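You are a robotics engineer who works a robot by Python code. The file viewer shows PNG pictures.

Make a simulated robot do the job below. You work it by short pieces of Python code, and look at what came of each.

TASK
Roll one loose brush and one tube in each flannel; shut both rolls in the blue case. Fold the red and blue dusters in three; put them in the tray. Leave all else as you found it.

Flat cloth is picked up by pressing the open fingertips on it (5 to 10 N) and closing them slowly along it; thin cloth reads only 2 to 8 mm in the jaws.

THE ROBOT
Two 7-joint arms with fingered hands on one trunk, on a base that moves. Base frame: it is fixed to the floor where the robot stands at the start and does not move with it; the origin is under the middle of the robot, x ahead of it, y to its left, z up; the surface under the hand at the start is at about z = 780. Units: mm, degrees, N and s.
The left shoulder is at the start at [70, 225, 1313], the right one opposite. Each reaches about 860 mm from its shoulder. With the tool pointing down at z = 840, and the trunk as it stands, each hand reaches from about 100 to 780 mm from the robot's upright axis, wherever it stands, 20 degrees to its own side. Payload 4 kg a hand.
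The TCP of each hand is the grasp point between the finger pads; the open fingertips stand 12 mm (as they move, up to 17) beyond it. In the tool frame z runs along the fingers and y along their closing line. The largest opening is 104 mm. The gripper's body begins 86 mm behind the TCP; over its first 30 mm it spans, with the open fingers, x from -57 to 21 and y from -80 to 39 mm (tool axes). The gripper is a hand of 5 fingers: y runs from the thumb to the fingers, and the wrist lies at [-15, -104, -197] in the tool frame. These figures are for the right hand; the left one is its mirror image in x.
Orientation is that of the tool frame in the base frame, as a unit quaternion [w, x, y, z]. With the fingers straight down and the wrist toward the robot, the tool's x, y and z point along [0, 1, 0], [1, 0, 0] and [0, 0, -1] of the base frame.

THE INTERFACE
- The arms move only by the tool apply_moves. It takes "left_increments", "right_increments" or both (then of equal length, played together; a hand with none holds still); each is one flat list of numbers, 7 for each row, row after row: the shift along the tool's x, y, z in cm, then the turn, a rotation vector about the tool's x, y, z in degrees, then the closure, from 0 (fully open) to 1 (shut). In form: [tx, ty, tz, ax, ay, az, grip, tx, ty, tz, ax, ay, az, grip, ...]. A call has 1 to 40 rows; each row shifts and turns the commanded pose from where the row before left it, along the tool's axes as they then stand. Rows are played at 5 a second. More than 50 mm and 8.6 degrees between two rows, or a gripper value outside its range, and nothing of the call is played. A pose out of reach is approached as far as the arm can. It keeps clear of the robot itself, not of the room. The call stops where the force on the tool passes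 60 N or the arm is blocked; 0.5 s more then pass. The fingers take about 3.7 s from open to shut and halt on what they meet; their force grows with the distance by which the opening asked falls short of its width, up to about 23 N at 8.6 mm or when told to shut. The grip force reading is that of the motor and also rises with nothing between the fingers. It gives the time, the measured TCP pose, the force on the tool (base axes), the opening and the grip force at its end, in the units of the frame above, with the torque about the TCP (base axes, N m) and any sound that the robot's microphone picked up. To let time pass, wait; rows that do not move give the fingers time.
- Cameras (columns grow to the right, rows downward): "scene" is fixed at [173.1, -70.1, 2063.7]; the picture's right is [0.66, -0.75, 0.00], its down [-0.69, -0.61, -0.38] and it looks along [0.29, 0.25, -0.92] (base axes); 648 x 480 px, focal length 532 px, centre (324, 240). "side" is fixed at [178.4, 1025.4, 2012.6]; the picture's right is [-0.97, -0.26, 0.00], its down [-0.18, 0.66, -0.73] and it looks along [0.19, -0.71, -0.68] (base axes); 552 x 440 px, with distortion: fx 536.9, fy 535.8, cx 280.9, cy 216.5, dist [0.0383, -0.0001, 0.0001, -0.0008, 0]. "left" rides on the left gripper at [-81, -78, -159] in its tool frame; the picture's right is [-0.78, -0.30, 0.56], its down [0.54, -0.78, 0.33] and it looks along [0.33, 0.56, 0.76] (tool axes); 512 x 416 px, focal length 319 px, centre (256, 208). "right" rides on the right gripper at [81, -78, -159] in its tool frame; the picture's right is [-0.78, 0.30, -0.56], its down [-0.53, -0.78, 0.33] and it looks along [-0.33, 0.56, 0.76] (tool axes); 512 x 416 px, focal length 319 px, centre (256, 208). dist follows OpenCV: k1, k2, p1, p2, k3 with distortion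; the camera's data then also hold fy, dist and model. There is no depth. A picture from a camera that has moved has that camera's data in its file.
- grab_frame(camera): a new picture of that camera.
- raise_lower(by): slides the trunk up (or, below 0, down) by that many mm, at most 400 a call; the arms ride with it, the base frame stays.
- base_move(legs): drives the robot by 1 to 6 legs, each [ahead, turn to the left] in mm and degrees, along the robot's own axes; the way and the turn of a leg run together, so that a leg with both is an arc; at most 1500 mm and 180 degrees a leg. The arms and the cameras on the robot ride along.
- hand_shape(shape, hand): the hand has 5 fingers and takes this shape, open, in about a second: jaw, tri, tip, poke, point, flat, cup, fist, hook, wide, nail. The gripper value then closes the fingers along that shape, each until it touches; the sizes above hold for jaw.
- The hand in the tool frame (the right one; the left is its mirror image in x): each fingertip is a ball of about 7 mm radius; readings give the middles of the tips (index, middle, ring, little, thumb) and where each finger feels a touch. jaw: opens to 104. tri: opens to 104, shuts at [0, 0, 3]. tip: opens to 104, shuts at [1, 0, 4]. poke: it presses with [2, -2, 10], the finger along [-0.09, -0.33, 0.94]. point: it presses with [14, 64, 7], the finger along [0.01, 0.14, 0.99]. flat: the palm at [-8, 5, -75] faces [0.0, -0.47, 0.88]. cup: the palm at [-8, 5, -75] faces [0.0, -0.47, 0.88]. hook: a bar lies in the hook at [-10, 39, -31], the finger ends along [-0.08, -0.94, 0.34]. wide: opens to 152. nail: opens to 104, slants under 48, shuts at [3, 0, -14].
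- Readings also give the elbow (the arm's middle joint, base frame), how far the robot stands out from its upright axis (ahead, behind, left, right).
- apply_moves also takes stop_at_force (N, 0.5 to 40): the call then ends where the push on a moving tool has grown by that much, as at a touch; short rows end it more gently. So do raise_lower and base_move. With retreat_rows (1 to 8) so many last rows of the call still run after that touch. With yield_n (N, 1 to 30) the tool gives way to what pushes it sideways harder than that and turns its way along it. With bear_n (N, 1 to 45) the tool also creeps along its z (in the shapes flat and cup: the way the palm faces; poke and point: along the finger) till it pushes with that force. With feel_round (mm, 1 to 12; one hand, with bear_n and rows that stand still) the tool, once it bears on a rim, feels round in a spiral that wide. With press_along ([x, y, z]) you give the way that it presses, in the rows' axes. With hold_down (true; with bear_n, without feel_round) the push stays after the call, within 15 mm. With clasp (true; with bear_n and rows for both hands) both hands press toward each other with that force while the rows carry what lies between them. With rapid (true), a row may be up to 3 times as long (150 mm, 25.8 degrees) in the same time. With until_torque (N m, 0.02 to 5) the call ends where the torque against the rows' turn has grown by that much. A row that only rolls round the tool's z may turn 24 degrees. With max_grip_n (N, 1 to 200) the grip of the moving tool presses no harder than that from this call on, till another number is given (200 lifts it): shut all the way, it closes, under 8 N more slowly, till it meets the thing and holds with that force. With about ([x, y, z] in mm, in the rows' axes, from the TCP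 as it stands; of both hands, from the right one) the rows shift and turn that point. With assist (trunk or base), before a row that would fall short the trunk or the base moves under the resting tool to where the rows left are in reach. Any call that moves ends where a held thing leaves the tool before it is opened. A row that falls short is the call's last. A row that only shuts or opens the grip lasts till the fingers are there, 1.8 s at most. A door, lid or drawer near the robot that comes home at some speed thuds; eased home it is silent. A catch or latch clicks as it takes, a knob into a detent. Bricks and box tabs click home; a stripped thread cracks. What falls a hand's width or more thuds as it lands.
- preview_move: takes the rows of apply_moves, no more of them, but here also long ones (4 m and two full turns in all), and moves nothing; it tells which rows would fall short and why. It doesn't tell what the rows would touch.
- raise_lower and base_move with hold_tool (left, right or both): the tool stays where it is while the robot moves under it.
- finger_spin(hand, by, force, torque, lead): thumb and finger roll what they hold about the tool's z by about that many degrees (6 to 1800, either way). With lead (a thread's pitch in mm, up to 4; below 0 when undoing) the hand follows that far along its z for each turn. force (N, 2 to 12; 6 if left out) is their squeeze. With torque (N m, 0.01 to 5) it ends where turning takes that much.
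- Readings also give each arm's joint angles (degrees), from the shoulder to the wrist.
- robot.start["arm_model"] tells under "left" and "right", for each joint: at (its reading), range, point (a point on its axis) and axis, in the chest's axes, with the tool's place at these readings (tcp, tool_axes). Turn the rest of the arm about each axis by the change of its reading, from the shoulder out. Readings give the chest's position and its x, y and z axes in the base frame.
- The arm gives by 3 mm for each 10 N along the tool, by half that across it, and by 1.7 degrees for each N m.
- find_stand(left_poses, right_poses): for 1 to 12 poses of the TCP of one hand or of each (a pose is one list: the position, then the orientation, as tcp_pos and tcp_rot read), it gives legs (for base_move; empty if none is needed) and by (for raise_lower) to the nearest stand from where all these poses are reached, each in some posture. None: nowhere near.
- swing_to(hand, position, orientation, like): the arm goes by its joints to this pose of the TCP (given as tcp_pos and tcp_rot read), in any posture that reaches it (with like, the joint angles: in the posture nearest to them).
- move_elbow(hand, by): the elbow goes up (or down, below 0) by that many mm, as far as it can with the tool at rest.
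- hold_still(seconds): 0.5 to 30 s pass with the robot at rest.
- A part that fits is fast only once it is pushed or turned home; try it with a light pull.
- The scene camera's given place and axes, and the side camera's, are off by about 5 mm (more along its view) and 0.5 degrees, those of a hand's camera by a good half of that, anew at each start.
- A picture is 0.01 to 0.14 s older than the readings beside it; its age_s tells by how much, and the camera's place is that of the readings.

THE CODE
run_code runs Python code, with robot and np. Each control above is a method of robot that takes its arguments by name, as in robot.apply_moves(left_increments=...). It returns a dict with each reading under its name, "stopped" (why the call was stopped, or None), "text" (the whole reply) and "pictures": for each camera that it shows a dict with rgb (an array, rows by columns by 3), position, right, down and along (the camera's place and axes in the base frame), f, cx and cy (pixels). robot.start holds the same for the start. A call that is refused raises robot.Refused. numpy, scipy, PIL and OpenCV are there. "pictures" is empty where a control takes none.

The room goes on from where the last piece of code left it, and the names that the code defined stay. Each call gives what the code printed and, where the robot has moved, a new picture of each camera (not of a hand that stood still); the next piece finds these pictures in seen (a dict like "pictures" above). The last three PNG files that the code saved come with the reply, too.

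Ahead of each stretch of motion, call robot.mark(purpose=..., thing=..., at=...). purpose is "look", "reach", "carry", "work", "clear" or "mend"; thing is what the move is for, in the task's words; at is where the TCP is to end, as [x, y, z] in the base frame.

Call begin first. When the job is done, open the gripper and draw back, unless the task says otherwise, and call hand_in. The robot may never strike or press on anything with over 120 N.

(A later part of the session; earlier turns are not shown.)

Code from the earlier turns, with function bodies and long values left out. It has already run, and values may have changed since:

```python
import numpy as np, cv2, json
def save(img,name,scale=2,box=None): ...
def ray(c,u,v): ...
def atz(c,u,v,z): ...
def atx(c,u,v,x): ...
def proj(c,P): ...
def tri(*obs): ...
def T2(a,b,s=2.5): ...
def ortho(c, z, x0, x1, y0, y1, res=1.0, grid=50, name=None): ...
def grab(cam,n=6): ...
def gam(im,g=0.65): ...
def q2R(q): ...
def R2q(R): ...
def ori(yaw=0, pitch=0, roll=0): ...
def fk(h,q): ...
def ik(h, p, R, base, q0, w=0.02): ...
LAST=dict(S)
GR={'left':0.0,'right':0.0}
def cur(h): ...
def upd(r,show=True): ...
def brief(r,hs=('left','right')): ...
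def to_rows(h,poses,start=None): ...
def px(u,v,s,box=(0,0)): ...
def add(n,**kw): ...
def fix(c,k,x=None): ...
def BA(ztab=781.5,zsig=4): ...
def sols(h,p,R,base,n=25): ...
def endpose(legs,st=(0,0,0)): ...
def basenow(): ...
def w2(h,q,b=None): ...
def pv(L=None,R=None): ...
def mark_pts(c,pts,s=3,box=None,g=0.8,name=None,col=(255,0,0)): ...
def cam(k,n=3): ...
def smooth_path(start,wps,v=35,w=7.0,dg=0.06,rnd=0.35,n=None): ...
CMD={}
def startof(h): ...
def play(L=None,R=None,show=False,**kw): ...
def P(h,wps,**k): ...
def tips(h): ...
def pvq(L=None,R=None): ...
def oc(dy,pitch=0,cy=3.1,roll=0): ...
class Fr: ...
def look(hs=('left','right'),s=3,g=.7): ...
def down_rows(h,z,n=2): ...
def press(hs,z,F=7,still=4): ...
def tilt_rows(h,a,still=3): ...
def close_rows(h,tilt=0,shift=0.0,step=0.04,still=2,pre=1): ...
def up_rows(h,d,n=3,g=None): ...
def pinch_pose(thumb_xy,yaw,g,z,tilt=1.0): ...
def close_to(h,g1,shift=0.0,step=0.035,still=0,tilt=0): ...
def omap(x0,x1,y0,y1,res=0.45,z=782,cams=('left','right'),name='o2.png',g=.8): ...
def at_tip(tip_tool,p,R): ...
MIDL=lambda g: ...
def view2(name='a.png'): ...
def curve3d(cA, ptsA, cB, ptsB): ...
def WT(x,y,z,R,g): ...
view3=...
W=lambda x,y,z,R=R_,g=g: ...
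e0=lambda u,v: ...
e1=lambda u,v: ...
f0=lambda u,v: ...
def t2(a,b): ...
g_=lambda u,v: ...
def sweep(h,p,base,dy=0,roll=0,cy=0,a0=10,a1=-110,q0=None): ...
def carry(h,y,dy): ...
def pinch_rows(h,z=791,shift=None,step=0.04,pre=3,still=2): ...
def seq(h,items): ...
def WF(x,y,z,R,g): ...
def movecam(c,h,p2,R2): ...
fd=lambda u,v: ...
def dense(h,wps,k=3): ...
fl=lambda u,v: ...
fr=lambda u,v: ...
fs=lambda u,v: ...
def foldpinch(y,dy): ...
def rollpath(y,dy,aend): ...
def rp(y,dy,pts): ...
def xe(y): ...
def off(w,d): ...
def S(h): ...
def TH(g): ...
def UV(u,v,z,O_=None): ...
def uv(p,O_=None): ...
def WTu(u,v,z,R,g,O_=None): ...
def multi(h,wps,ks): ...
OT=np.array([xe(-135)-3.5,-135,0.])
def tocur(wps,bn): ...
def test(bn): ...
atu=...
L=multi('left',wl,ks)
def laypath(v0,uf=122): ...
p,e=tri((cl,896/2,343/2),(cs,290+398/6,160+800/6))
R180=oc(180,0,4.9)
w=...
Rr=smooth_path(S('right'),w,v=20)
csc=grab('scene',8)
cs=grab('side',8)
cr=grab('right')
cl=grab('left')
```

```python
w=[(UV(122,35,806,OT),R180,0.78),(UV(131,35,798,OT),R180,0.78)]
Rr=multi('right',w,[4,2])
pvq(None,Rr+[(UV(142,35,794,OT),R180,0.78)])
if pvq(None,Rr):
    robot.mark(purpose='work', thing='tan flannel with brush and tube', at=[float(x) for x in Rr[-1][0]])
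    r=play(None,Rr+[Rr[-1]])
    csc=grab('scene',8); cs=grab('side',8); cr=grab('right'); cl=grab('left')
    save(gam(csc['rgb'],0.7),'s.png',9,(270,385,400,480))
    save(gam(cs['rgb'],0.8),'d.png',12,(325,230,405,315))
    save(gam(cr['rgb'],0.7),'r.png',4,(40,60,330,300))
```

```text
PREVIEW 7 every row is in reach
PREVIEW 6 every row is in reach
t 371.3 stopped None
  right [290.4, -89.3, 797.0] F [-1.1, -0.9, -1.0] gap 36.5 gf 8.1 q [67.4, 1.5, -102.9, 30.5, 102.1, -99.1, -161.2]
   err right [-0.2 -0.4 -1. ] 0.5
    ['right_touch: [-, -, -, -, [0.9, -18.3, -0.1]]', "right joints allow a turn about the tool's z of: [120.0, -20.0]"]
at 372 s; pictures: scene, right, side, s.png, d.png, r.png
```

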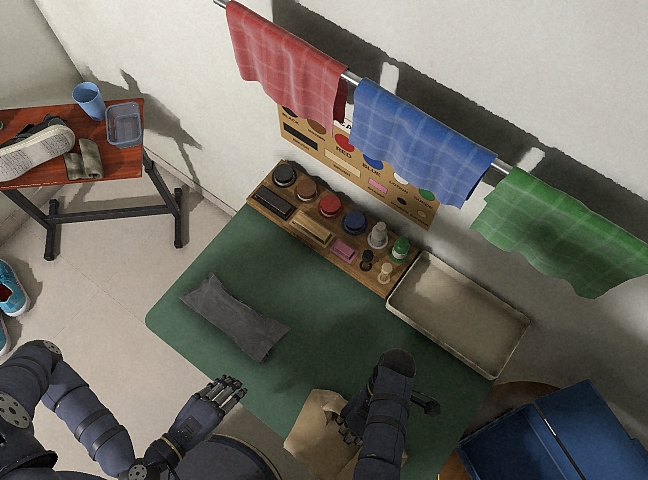

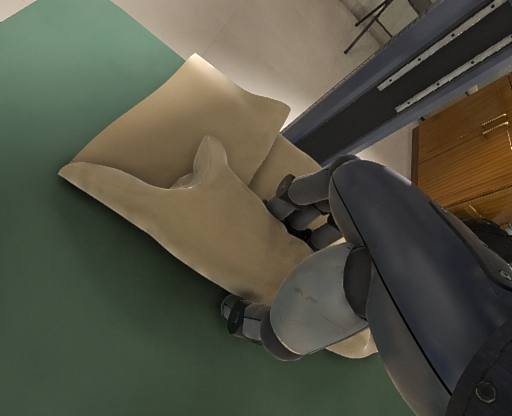

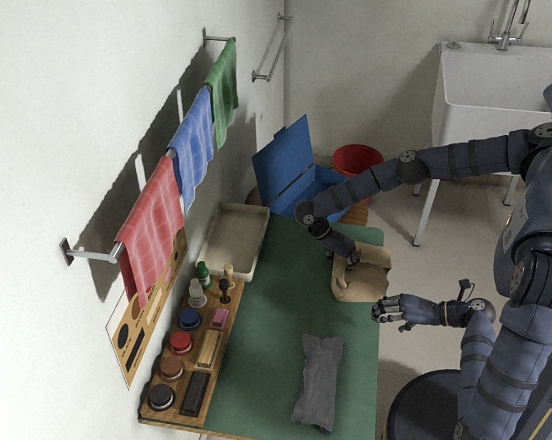

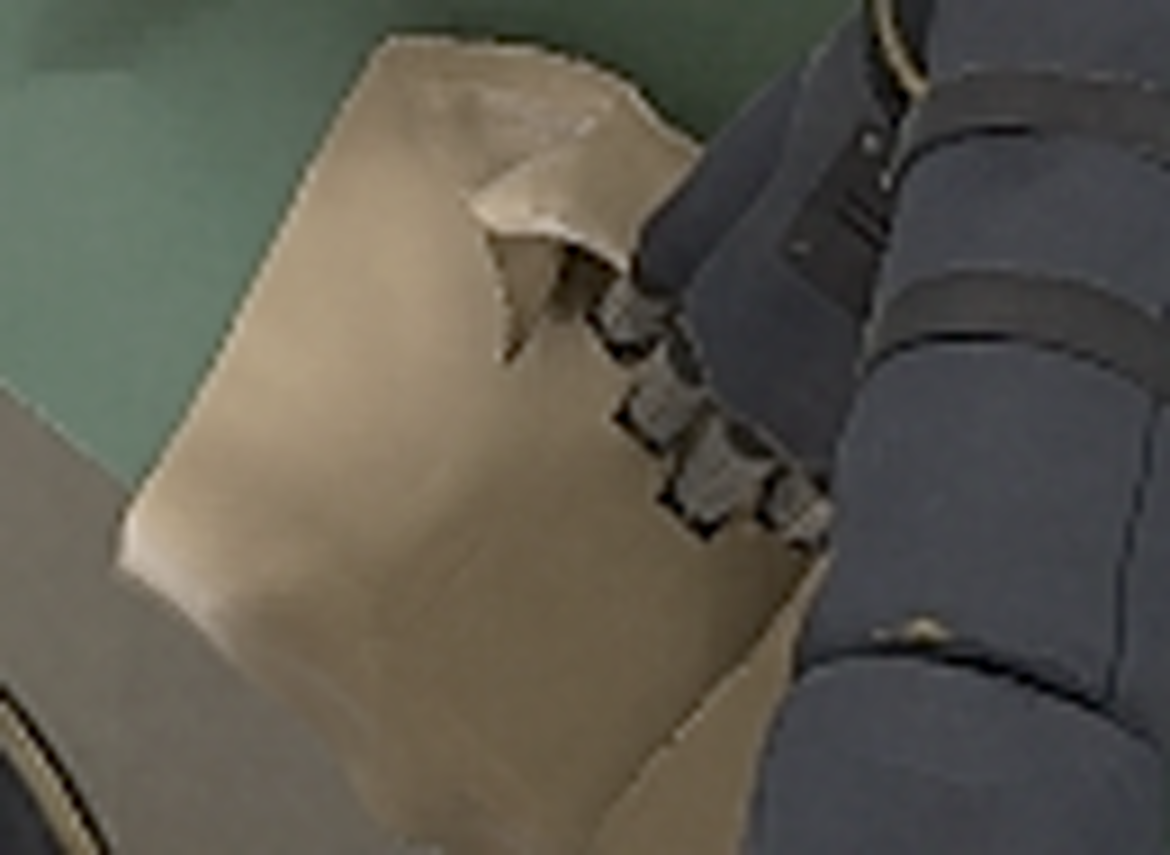

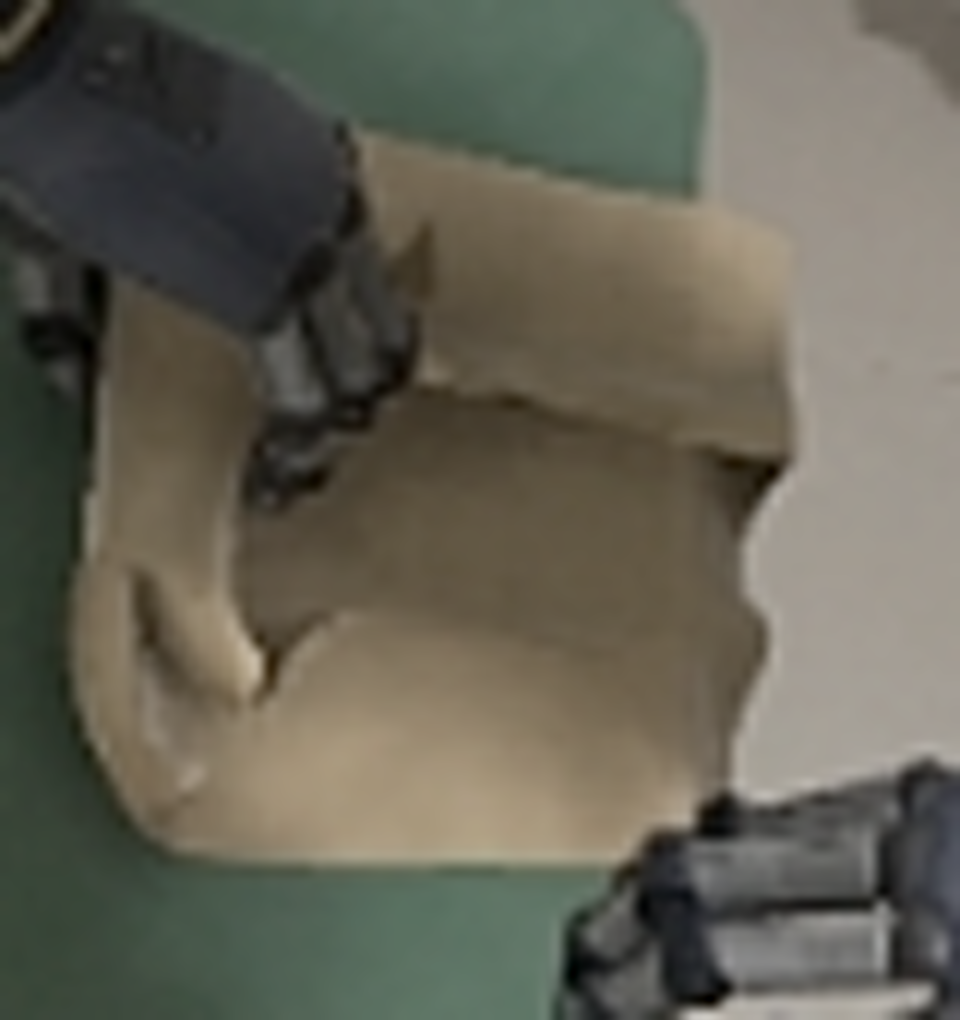

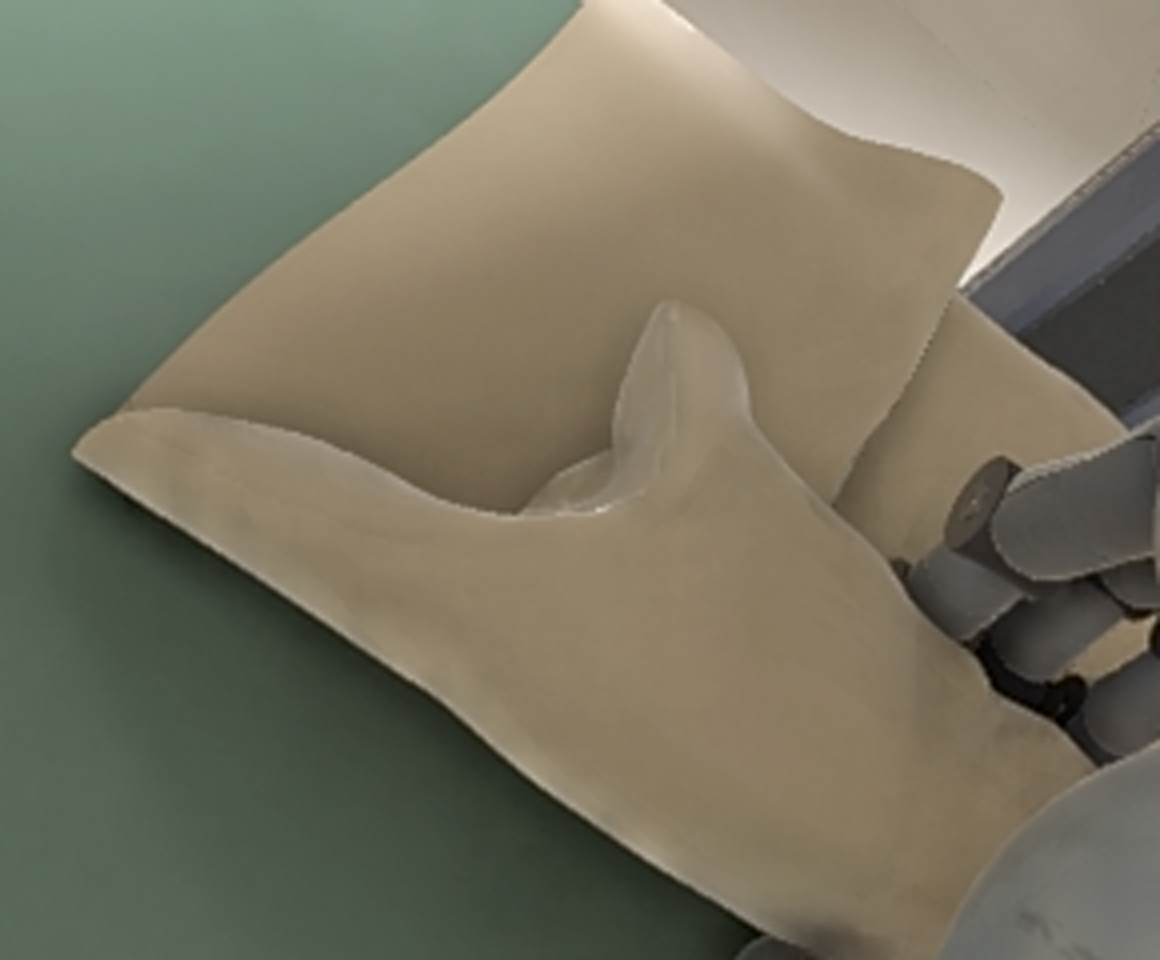

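```python
P0=UV(135,35,794.5,OT)
Rr=[(UV(134,35,796,OT),R180,0.78),(P0,R180,0.78),(P0,R180,0.7),(P0,R180,0.63),(P0,R180,0.58),(P0,R180,0.54),(P0,R180,0.53)]
robot.mark(purpose='clear', thing='tan flannel', at=[float(x) for x in UV(130,35,870,OT)])
r=play(None,Rr)
Rr=multi('right',[(UV(134,35,830,OT),R180,0.53),(UV(120,30,875,OT),R180,0.5),(UV(50,-20,890,OT),oc(15,0,4.9),0.4)],[2,2,8])
if pvq(None,Rr):
    r=play(None,Rr,max_grip_n=200)
RL15=oc(-15,42,4.9); RR15=oc(15,42,4.9)
L=multi('left',[WTu(-78,150,780,RL15,0.2,OT)],[7]); Rr=multi('right',[WTu(-50,-50,845,oc(15,24,4.9),0.3,OT),WTu(-80,-55,785,RR15,0.2,OT)],[4,3])
if pvq(L,Rr):
    robot.mark(purpose='reach', thing='corners of the tan flannel', at=[float(x) for x in Rr[-1][0]])
    r=play(L,Rr)
view3()
csc=grab('scene',8); cs=grab('side',8)
save(gam(csc['rgb'],0.7),'s.png',9,(270,375,400,480))
save(gam(cs['rgb'],0.8),'d.png',12,(320,230,405,315))
```

```text
t 374.2 stopped None
  right [294.9, -89.0, 793.6] F [-2.5, -0.4, 0.8] gap 47.8 gf 0.0 q [66.7, -0.9, -103.0, 25.3, 101.7, -99.4, -163.9]
   err right [ 0.3 -0.4 -0.9] 0.4
    ['left_mean force: [0.67, 1.36, -0.92]', 'right_mean force: [-2.56, -0.28, 0.74]', "right joints allow a turn about the tool's z of: [120.0, -10.0]"]
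PREVIEW 12 every row is in reach
Traceback (most recent call last):
  File "code166", line 7, in <module>
    r=play(None,Rr,max_grip_n=200)
  File "code13", line 42, in play
    r=robot.apply_moves(**a,**kw);upd(r,show)
Refused: row 5 steps farther than a row can; nothing moved
at 374 s; pictures: scene, right, side
```

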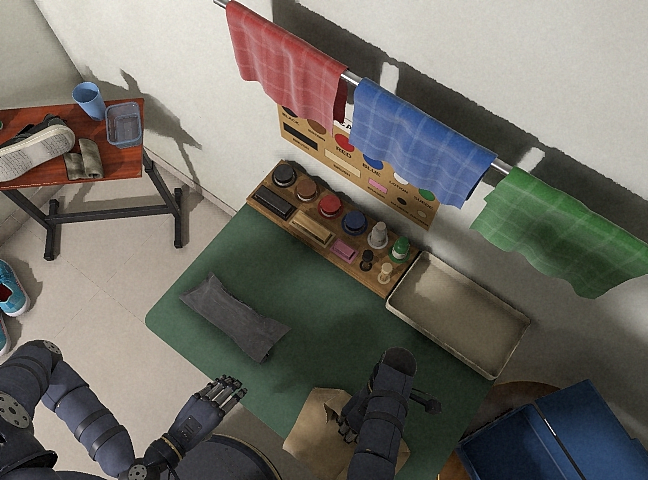

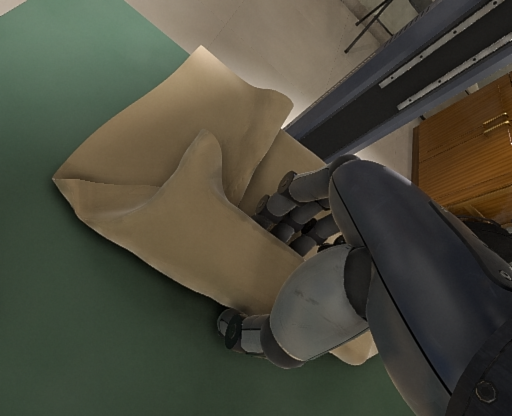

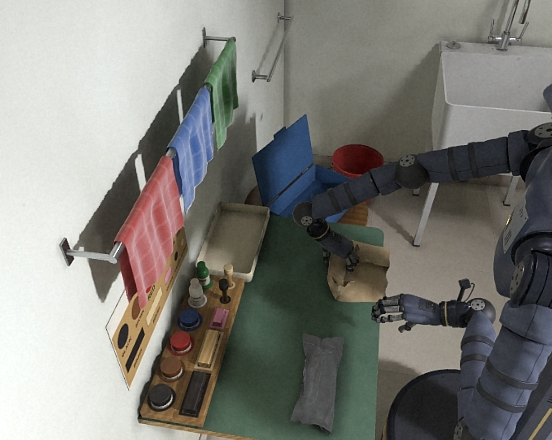

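```python
CMD.pop('right',None); GR['right']=0.53
RL15=oc(-15,42,4.9); RR15=oc(15,42,4.9)
Rr=multi('right',[(UV(134,35,835,OT),R180,0.53),(UV(110,25,885,OT),oc(150,0,4.9),0.5),(UV(40,-30,890,OT),oc(55,5,4.9),0.4),WTu(-55,-52,845,oc(22,24,4.9),0.3,OT),WTu(-80,-55,785,RR15,0.2,OT)],[2,4,12,5,3])
L=multi('left',[WTu(-78,150,780,RL15,0.2,OT)],[6]); L=[S('left')]*(len(Rr)-6)+L
if pvq(L,Rr):
    robot.mark(purpose='reach', thing='corners of the tan flannel', at=[float(x) for x in Rr[-1][0]])
    r=play(L,Rr,max_grip_n=200)
    view3()
    csc=grab('scene',8); cs=grab('side',8)
    save(gam(csc['rgb'],0.7),'s.png',9,(270,375,400,480))
    save(gam(cs['rgb'],0.8),'d.png',12,(320,230,405,315))
```

```text
PREVIEW 26 every row is in reach
t 380.0 stopped None
  left [107.9, -1.5, 813.9] F [1.4, 1.6, -0.9] gap 81.8 gf 0.0 q [7.7, 9.3, -89.9, 95.3, -70.5, -90.2, 84.0]
  right [120.6, -180.9, 818.2] F [-0.9, 1.7, 2.0] gap 83.2 gf 0.0 q [-15.5, 62.1, -52.2, 113.4, -92.8, -42.3, 121.6]
   err left [0.3 0.6 0.1] 0.3
   err right [-0.3  0.  -0.6] 0.2
    ["left joints allow a turn about the tool's z of: [210.0, -40.0]", "right joints allow a turn about the tool's z of: [190.0, -70.0]"]
at 380 s; pictures: scene, right, left, side, a.png, s.png, d.png
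```

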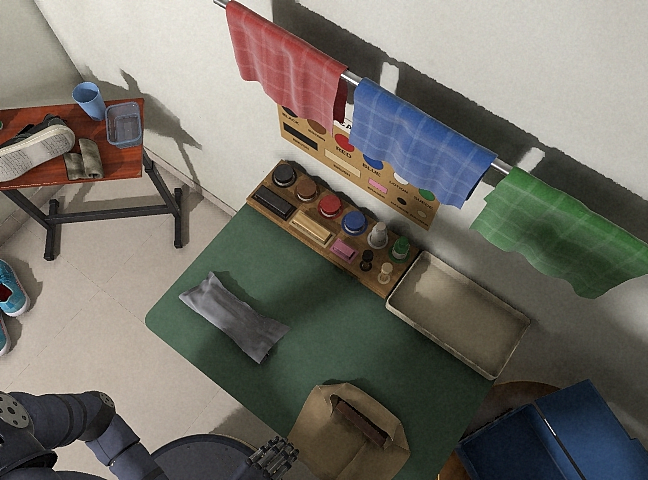

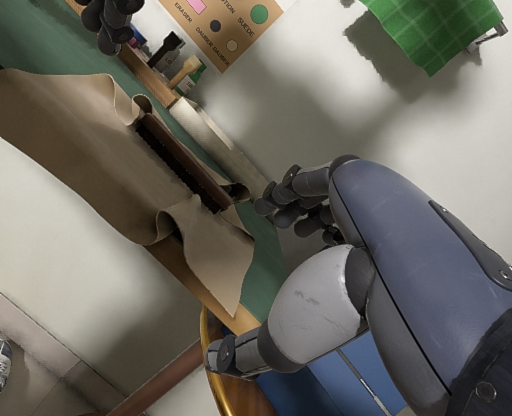

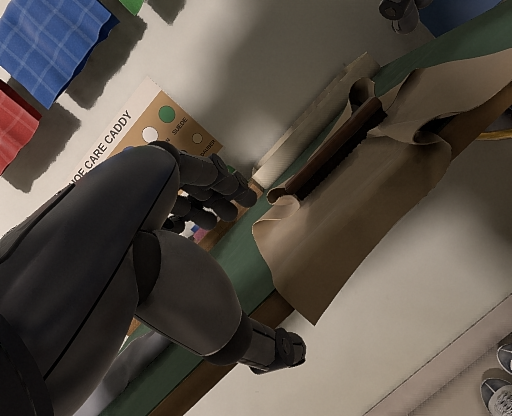

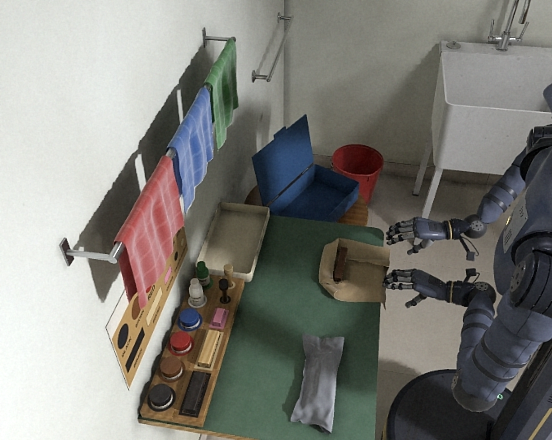

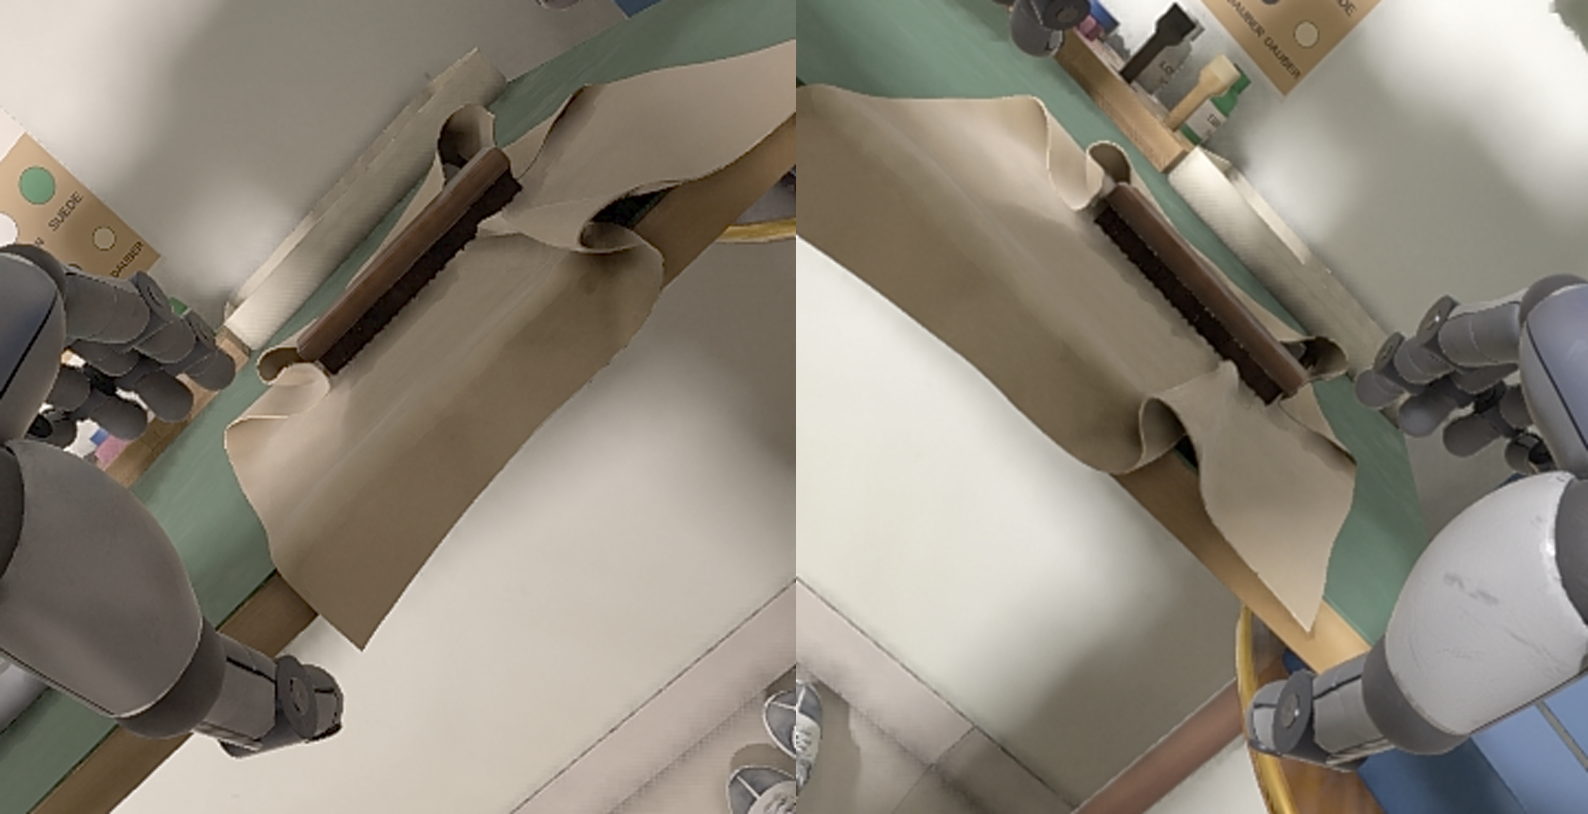

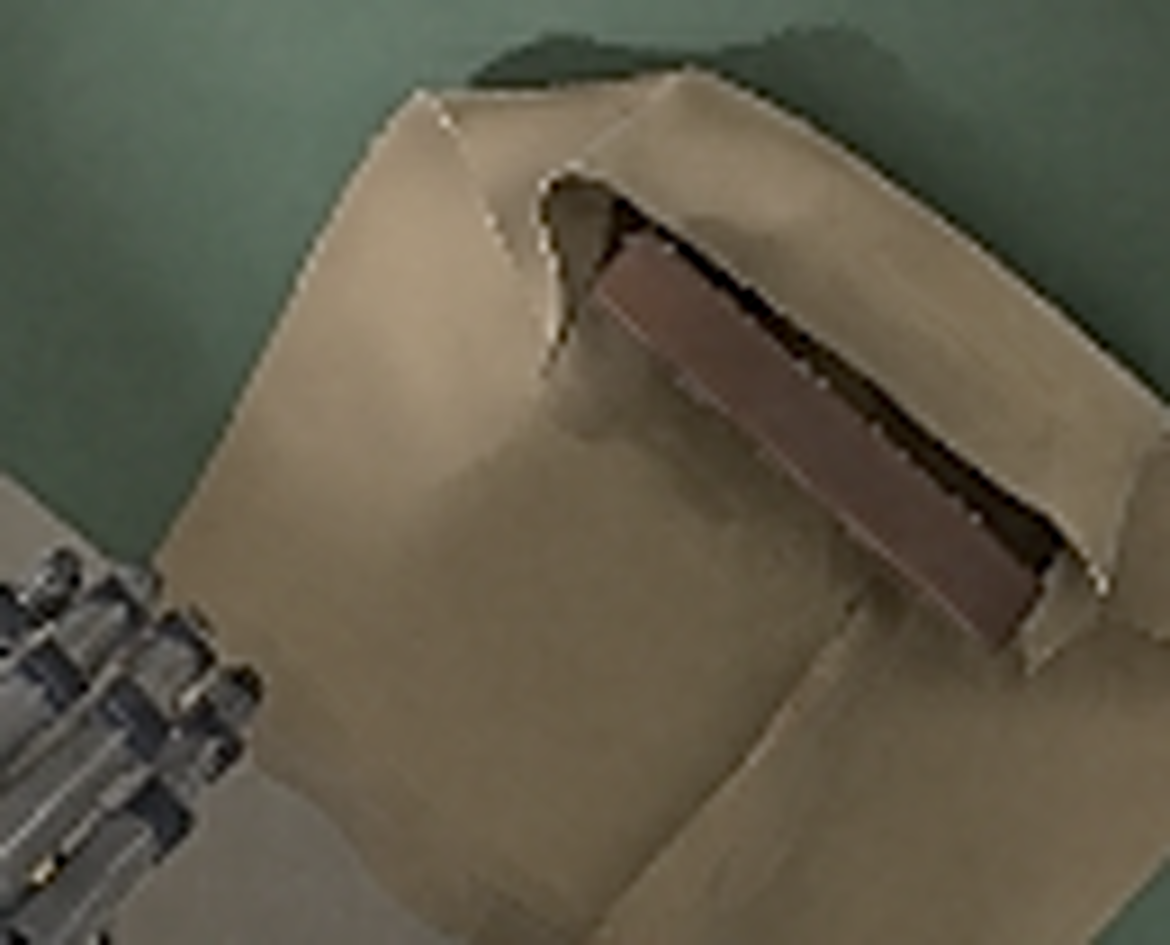

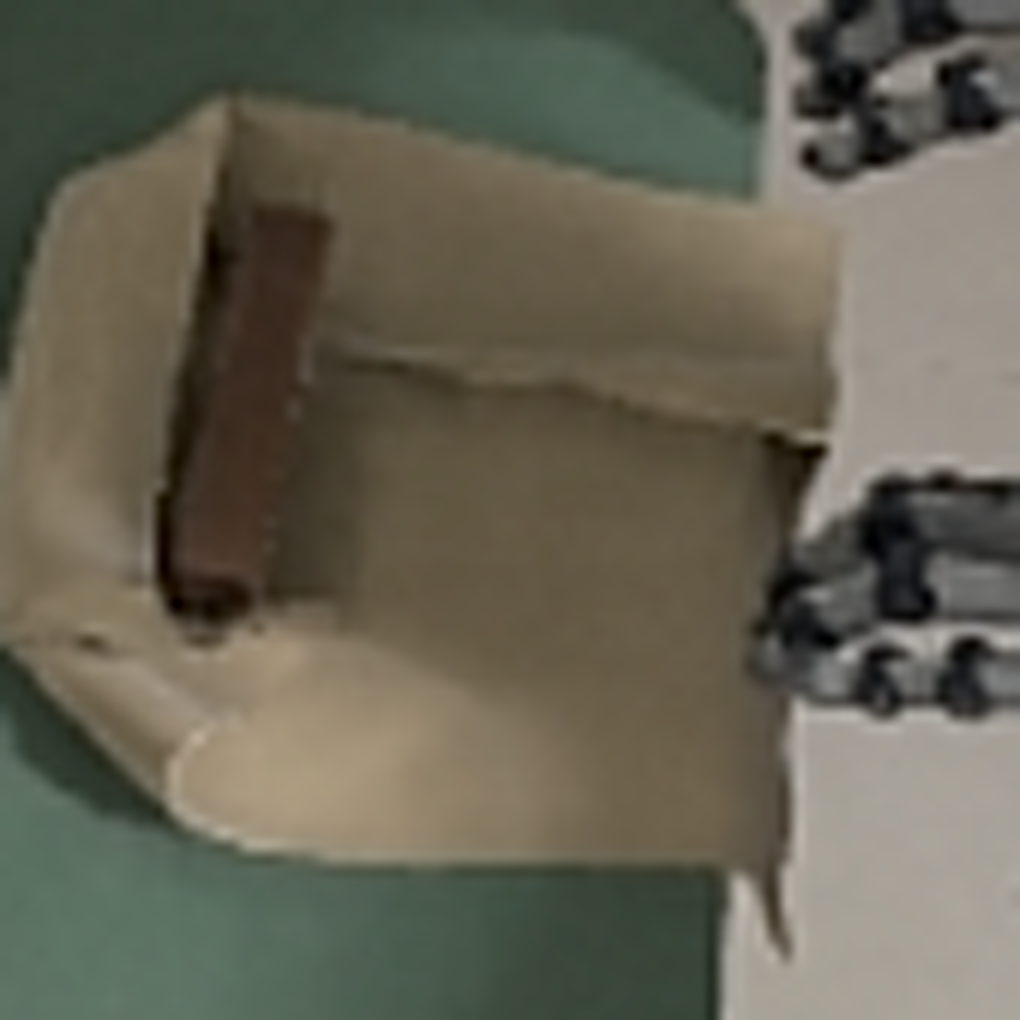

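```python
cr=grab('right'); cl=grab('left')
p,e=tri((cl,315,325),(cs,320+790/12,230+960/12)); print('L corner',uv(p,OT),e)
p,e=tri((cr,235,316),(cs,320+842/12,230+222/12)); print('R corner',uv(p,OT),e)
for q,e in curve3d(cl,[(315,325),(340,287),(375,246),(420,200)],cs,[(320+u/12,230+v/12) for u,v in [(790,960),(792,860),(792,750),(800,560)]]): print('L',uv(q,OT),e)
for q,e in curve3d(cr,[(235,316),(210,288),(186,260),(180,230)],cs,[(320+u/12,230+v/12) for u,v in [(842,222),(835,340),(838,400),(825,450)]]): print('R',uv(q,OT),e)
for nm,(u,v,z) in dict(brNL=(592,297,805),brFL=(642,235,805),brNR=(995,650,805),brFR=(1040,590,805),inL=(600,185,805),inR=(1050,525,805),farL=(690,68,795),farM=(940,215,795),farR=(1165,410,795)).items():
    print(nm,uv(atz(csc,270+u/9,375+v/9,z),OT))
```

```text
L corner [-19. 154. 746.] [0.6, 0.6]
R corner [-22. -70. 776.] [1.2, 1.2]
L [-19. 153. 746.] [0.1, 0.1]
L [-18. 121. 754.] [0.0, 0.0]
L [-17.  84. 757.] [0.1, 0.1]
L [-16.  42. 759.] [0.1, 0.1]
R [-22. -70. 776.] [1.2, 1.2]
R [-21. -43. 779.] [0.0, 0.0]
R [-21. -17. 781.] [0.0, 0.0]
R [-20.   1. 793.] [0.0, 0.0]
brNL [122. 110. 805.]
brFL [142. 108. 805.]
brNR [114. -18. 805.]
brFR [132. -20. 805.]
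inL [145. 124. 805.]
inR [146. -13. 805.]
farL [184. 123. 795.]
farM [192.  50. 795.]
farR [186. -22. 795.]
at 380 s; pictures: none, as the robot has not moved
```

```python
wl=[WTu(-55,139,732,RL15,0.12,OT),WTu(-10.5,137,729,RL15,0.1,OT)]
wr=[WTu(-55,-54,756,RR15,0.25,OT),WTu(-9.5,-53,756,RR15,0.28,OT)]
L=multi('left',wl,[3,3]); Rr=multi('right',wr,[3,3])
if pvq(L,Rr):
    r=play(L,Rr)
    print([uv(t,OT).tolist() for t in tips('left')]); print([uv(t,OT).tolist() for t in tips('right')])
    view3()
```

```text
PREVIEW 6 every row is in reach
t 381.9 stopped None
  left [179.1, -10.4, 765.8] F [2.5, 0.7, -1.0] gap 91.9 gf 0.1 q [13.2, 6.6, -85.7, 81.1, -65.8, -81.3, 92.7]
  right [187.9, -174.7, 787.2] F [-1.4, 0.7, 2.2] gap 77.1 gf 0.1 q [-5.6, 52.8, -51.8, 102.4, -92.4, -33.4, 122.7]
   err left [-0.7 -0.1 -0.4] 0.3
   err right [-0.2 -0.4  0. ] 0.2
    ["left joints allow a turn about the tool's z of: [190.0, -30.0]", "right joints allow a turn about the tool's z of: [170.0, -100.0]"]
[[66.0, 103.0, 796.0], [70.0, 119.0, 800.0], [71.0, 135.0, 805.0], [62.0, 151.0, 819.0], [-10.0, 138.0, 729.0]]
[[55.0, -24.0, 812.0], [59.0, -41.0, 816.0], [59.0, -57.0, 822.0], [54.0, -71.0, 835.0], [-8.0, -53.0, 755.0]]
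at 382 s; pictures: scene, right, left, side, a.png
```

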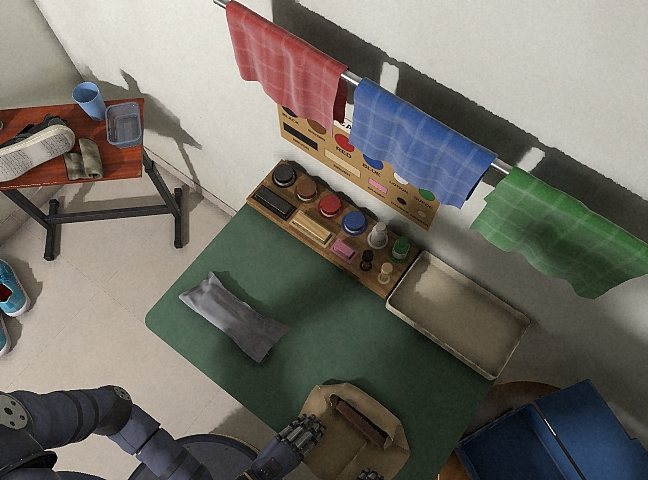

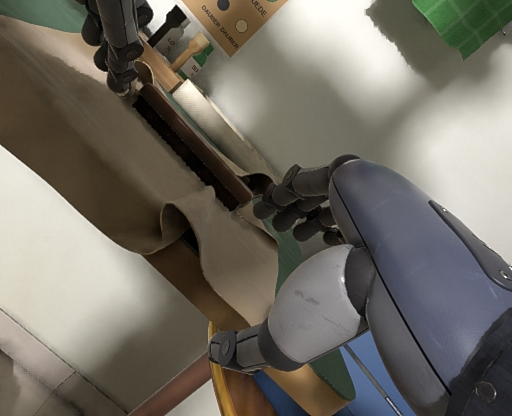

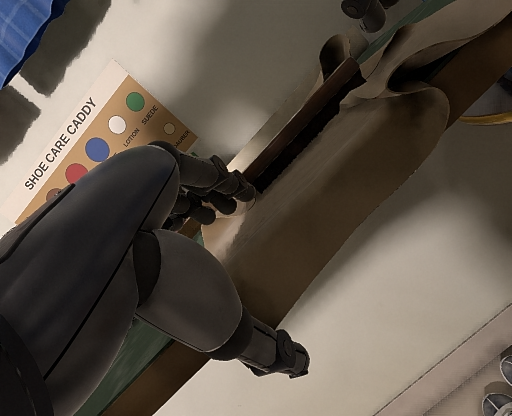

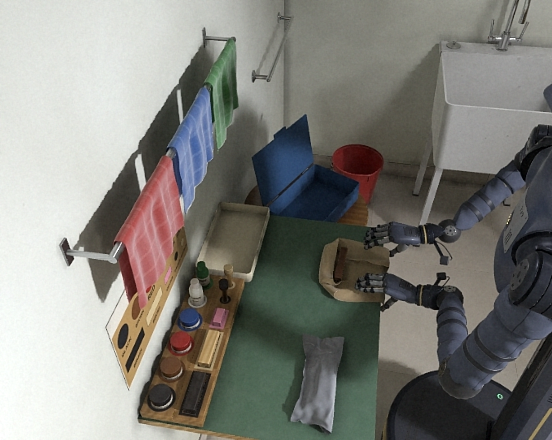

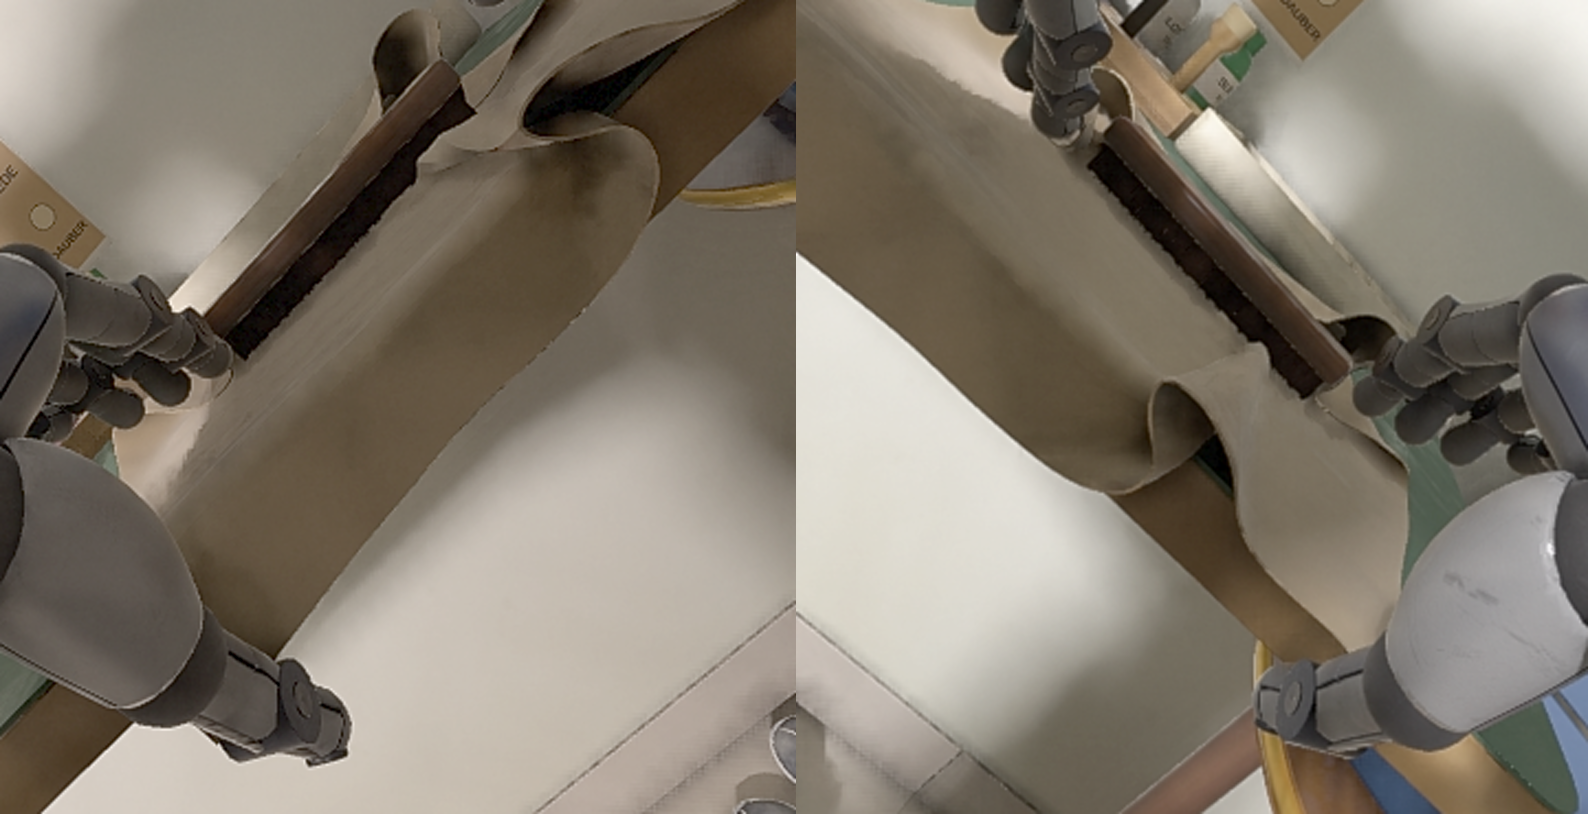

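```python
n=18; L=[];Rr=[]
for i in range(1,n+1):
    f=min(1,i/16); fz=min(1,i/11)
    zl=729+(786-729)*fz; zr=756+(785-756)*fz
    L.append(WTu(np.interp(zl,[729,750,768,786],[-10.5,-11,-17,-21]),137,zl,RL15,0.1+0.9*f,OT))
    Rr.append(WTu(-10.5,-53,zr,RR15,0.28+0.72*f,OT))
robot.mark(purpose='work', thing='corners of the tan flannel', at=[float(x) for x in Rr[-1][0]])
r=play(L,Rr,max_grip_n=200)
print([uv(t,OT).tolist() for t in tips('left')]); print([uv(t,OT).tolist() for t in tips('right')])
view3()
# preview of the wrap
pathl=[(0,845,36),(50,895,24),(120,915,8),(180,895,-6),(222,850,-14),(238,803,-16)]
pathr=[(5,838,36),(50,885,24),(115,903,8),(172,885,-6),(210,846,-14),(226,803,-16)]
wl=[(UV(u,v,z,OT),oc(dy,p_,4.9),1) for (u,z,p_),v,dy in zip(pathl,[142,150,158,161,162,162],[-15,-13,-11,-10,-10,-10])]
wr=[(UV(u,v,z,OT),oc(dy,p_,4.9),1) for (u,z,p_),v,dy in zip(pathr,[-58,-66,-72,-73,-73,-73],[15,13,11,10,10,10])]
pvq(smooth_path(S('left'),wl,n=22),smooth_path(S('right'),wr,n=22))
```

```text
t 386.1 stopped None
  left [134.8, -1.5, 792.5] F [-0.1, 1.7, -0.4] gap 0.0 gf 2.9 q [9.0, 9.1, -87.4, 90.4, -69.1, -86.1, 87.5]
  right [161.6, -187.3, 792.6] F [0.4, 1.6, 2.0] gap 0.0 gf 20.5 q [-9.2, 56.8, -52.0, 105.0, -94.6, -36.8, 125.5]
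   err left [ 0.   0.5 -0.5] 0.3
   err right [ 0.5 -1.   0.6] 0.2
    ['left_mean force: [-0.02, 1.82, -0.36]', 'right_mean force: [0.23, 1.66, 2.02]', "left joints allow a turn about the tool's z of: [200.0, -40.0]", "right joints allow a turn about the tool's z of: [190.0, -100.0]"]
[[-13.0, 131.0, 790.0], [-8.0, 145.0, 795.0], [-8.0, 160.0, 798.0], [-13.0, 175.0, 812.0], [-18.0, 139.0, 787.0]]
[[-1.0, -45.0, 790.0], [2.0, -63.0, 792.0], [0.0, -79.0, 796.0], [-5.0, -92.0, 810.0], [-8.0, -54.0, 784.0]]
PREVIEW 22 every row is in reach
at 387 s; pictures: scene, right, left, side, a.png
```

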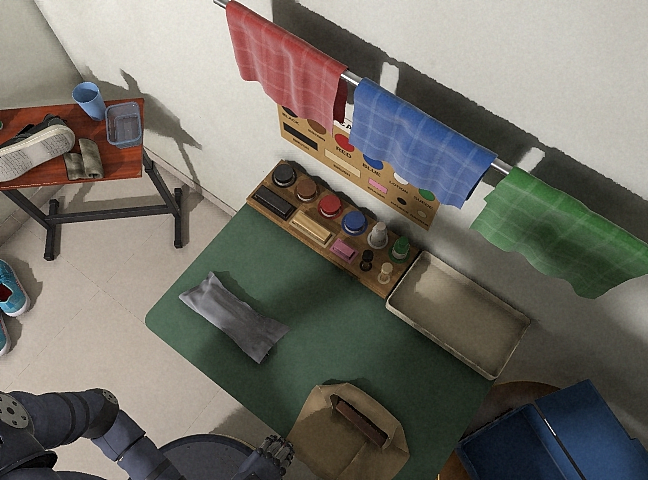

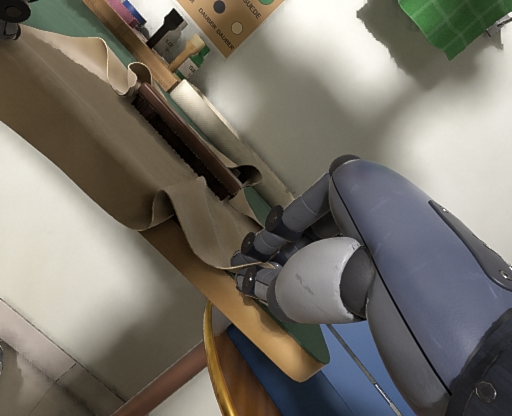

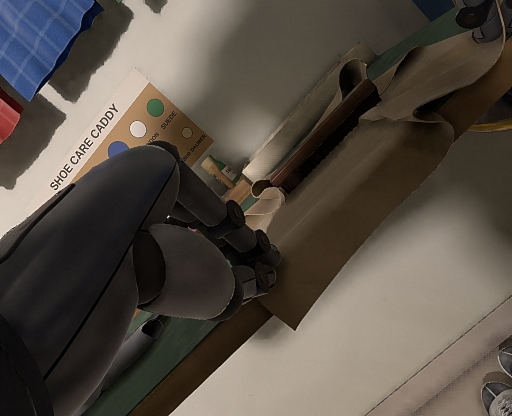

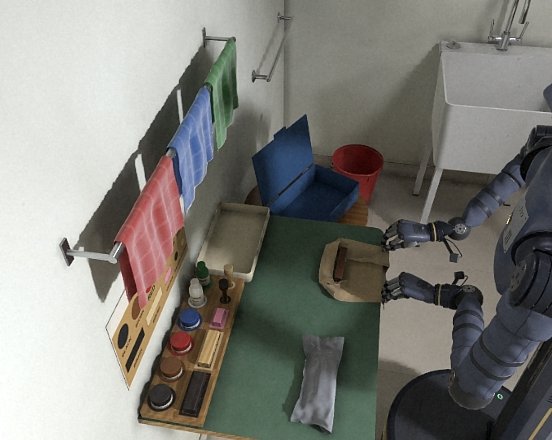

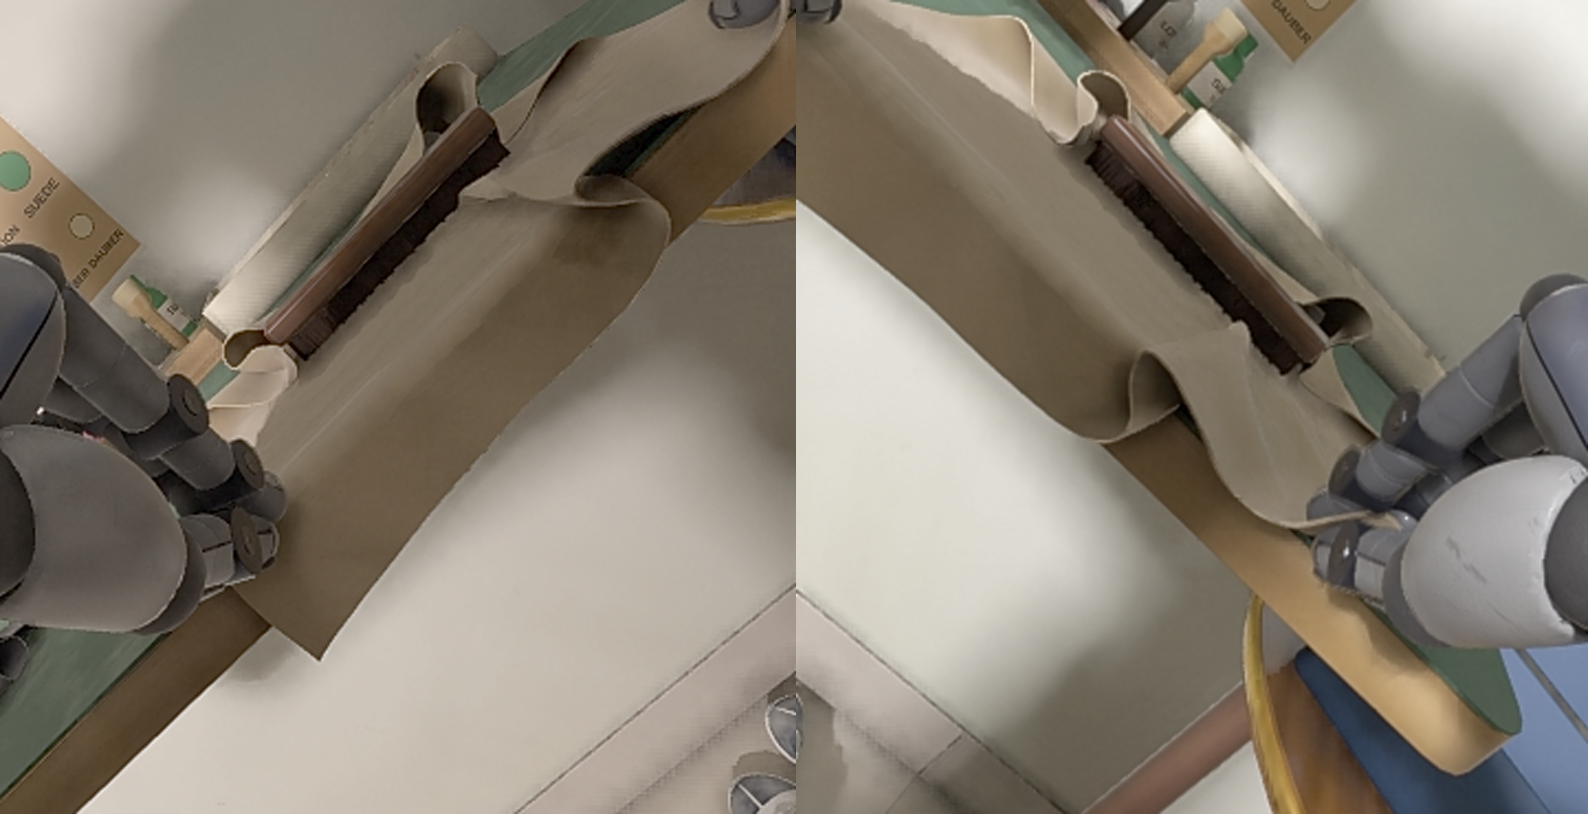

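```python
L=[]
for i in range(1,17):
    g=1-0.9*min(1,i/14); gl=1-0.9*max(0,(i-2))/14; d=15+104*(1-gl)
    L.append(WTu(-21-24*min(1,i/3),137,min(786,max(729,803-0.66*d+3)),RL15,g,OT))
L+=[WTu(u,137,728,RL15,0.1,OT) for u in (-45,-33,-21,-9.5)]
robot.mark(purpose='mend', thing='left corner of the tan flannel', at=[float(x) for x in L[-1][0]])
r=play(L,None)
print([uv(t,OT).tolist() for t in tips('left')])
cl=grab('left'); save(gam(cl['rgb'],0.55),'l.png',4,(150,150,400,400))
```

```text
t 391.8 stopped None
  left [181.0, -10.4, 764.2] F [0.0, 0.5, -1.3] gap 92.2 gf 0.1 q [12.6, 6.4, -84.7, 80.7, -66.6, -80.4, 92.6]
   err left [ 0.3 -0.2 -1. ] 0.3
    ["left joints allow a turn about the tool's z of: [190.0, -30.0]"]
[[68.0, 102.0, 795.0], [71.0, 119.0, 798.0], [73.0, 136.0, 804.0], [63.0, 150.0, 817.0], [-9.0, 137.0, 726.0]]
at 393 s; pictures: scene, left, side, l.png
```

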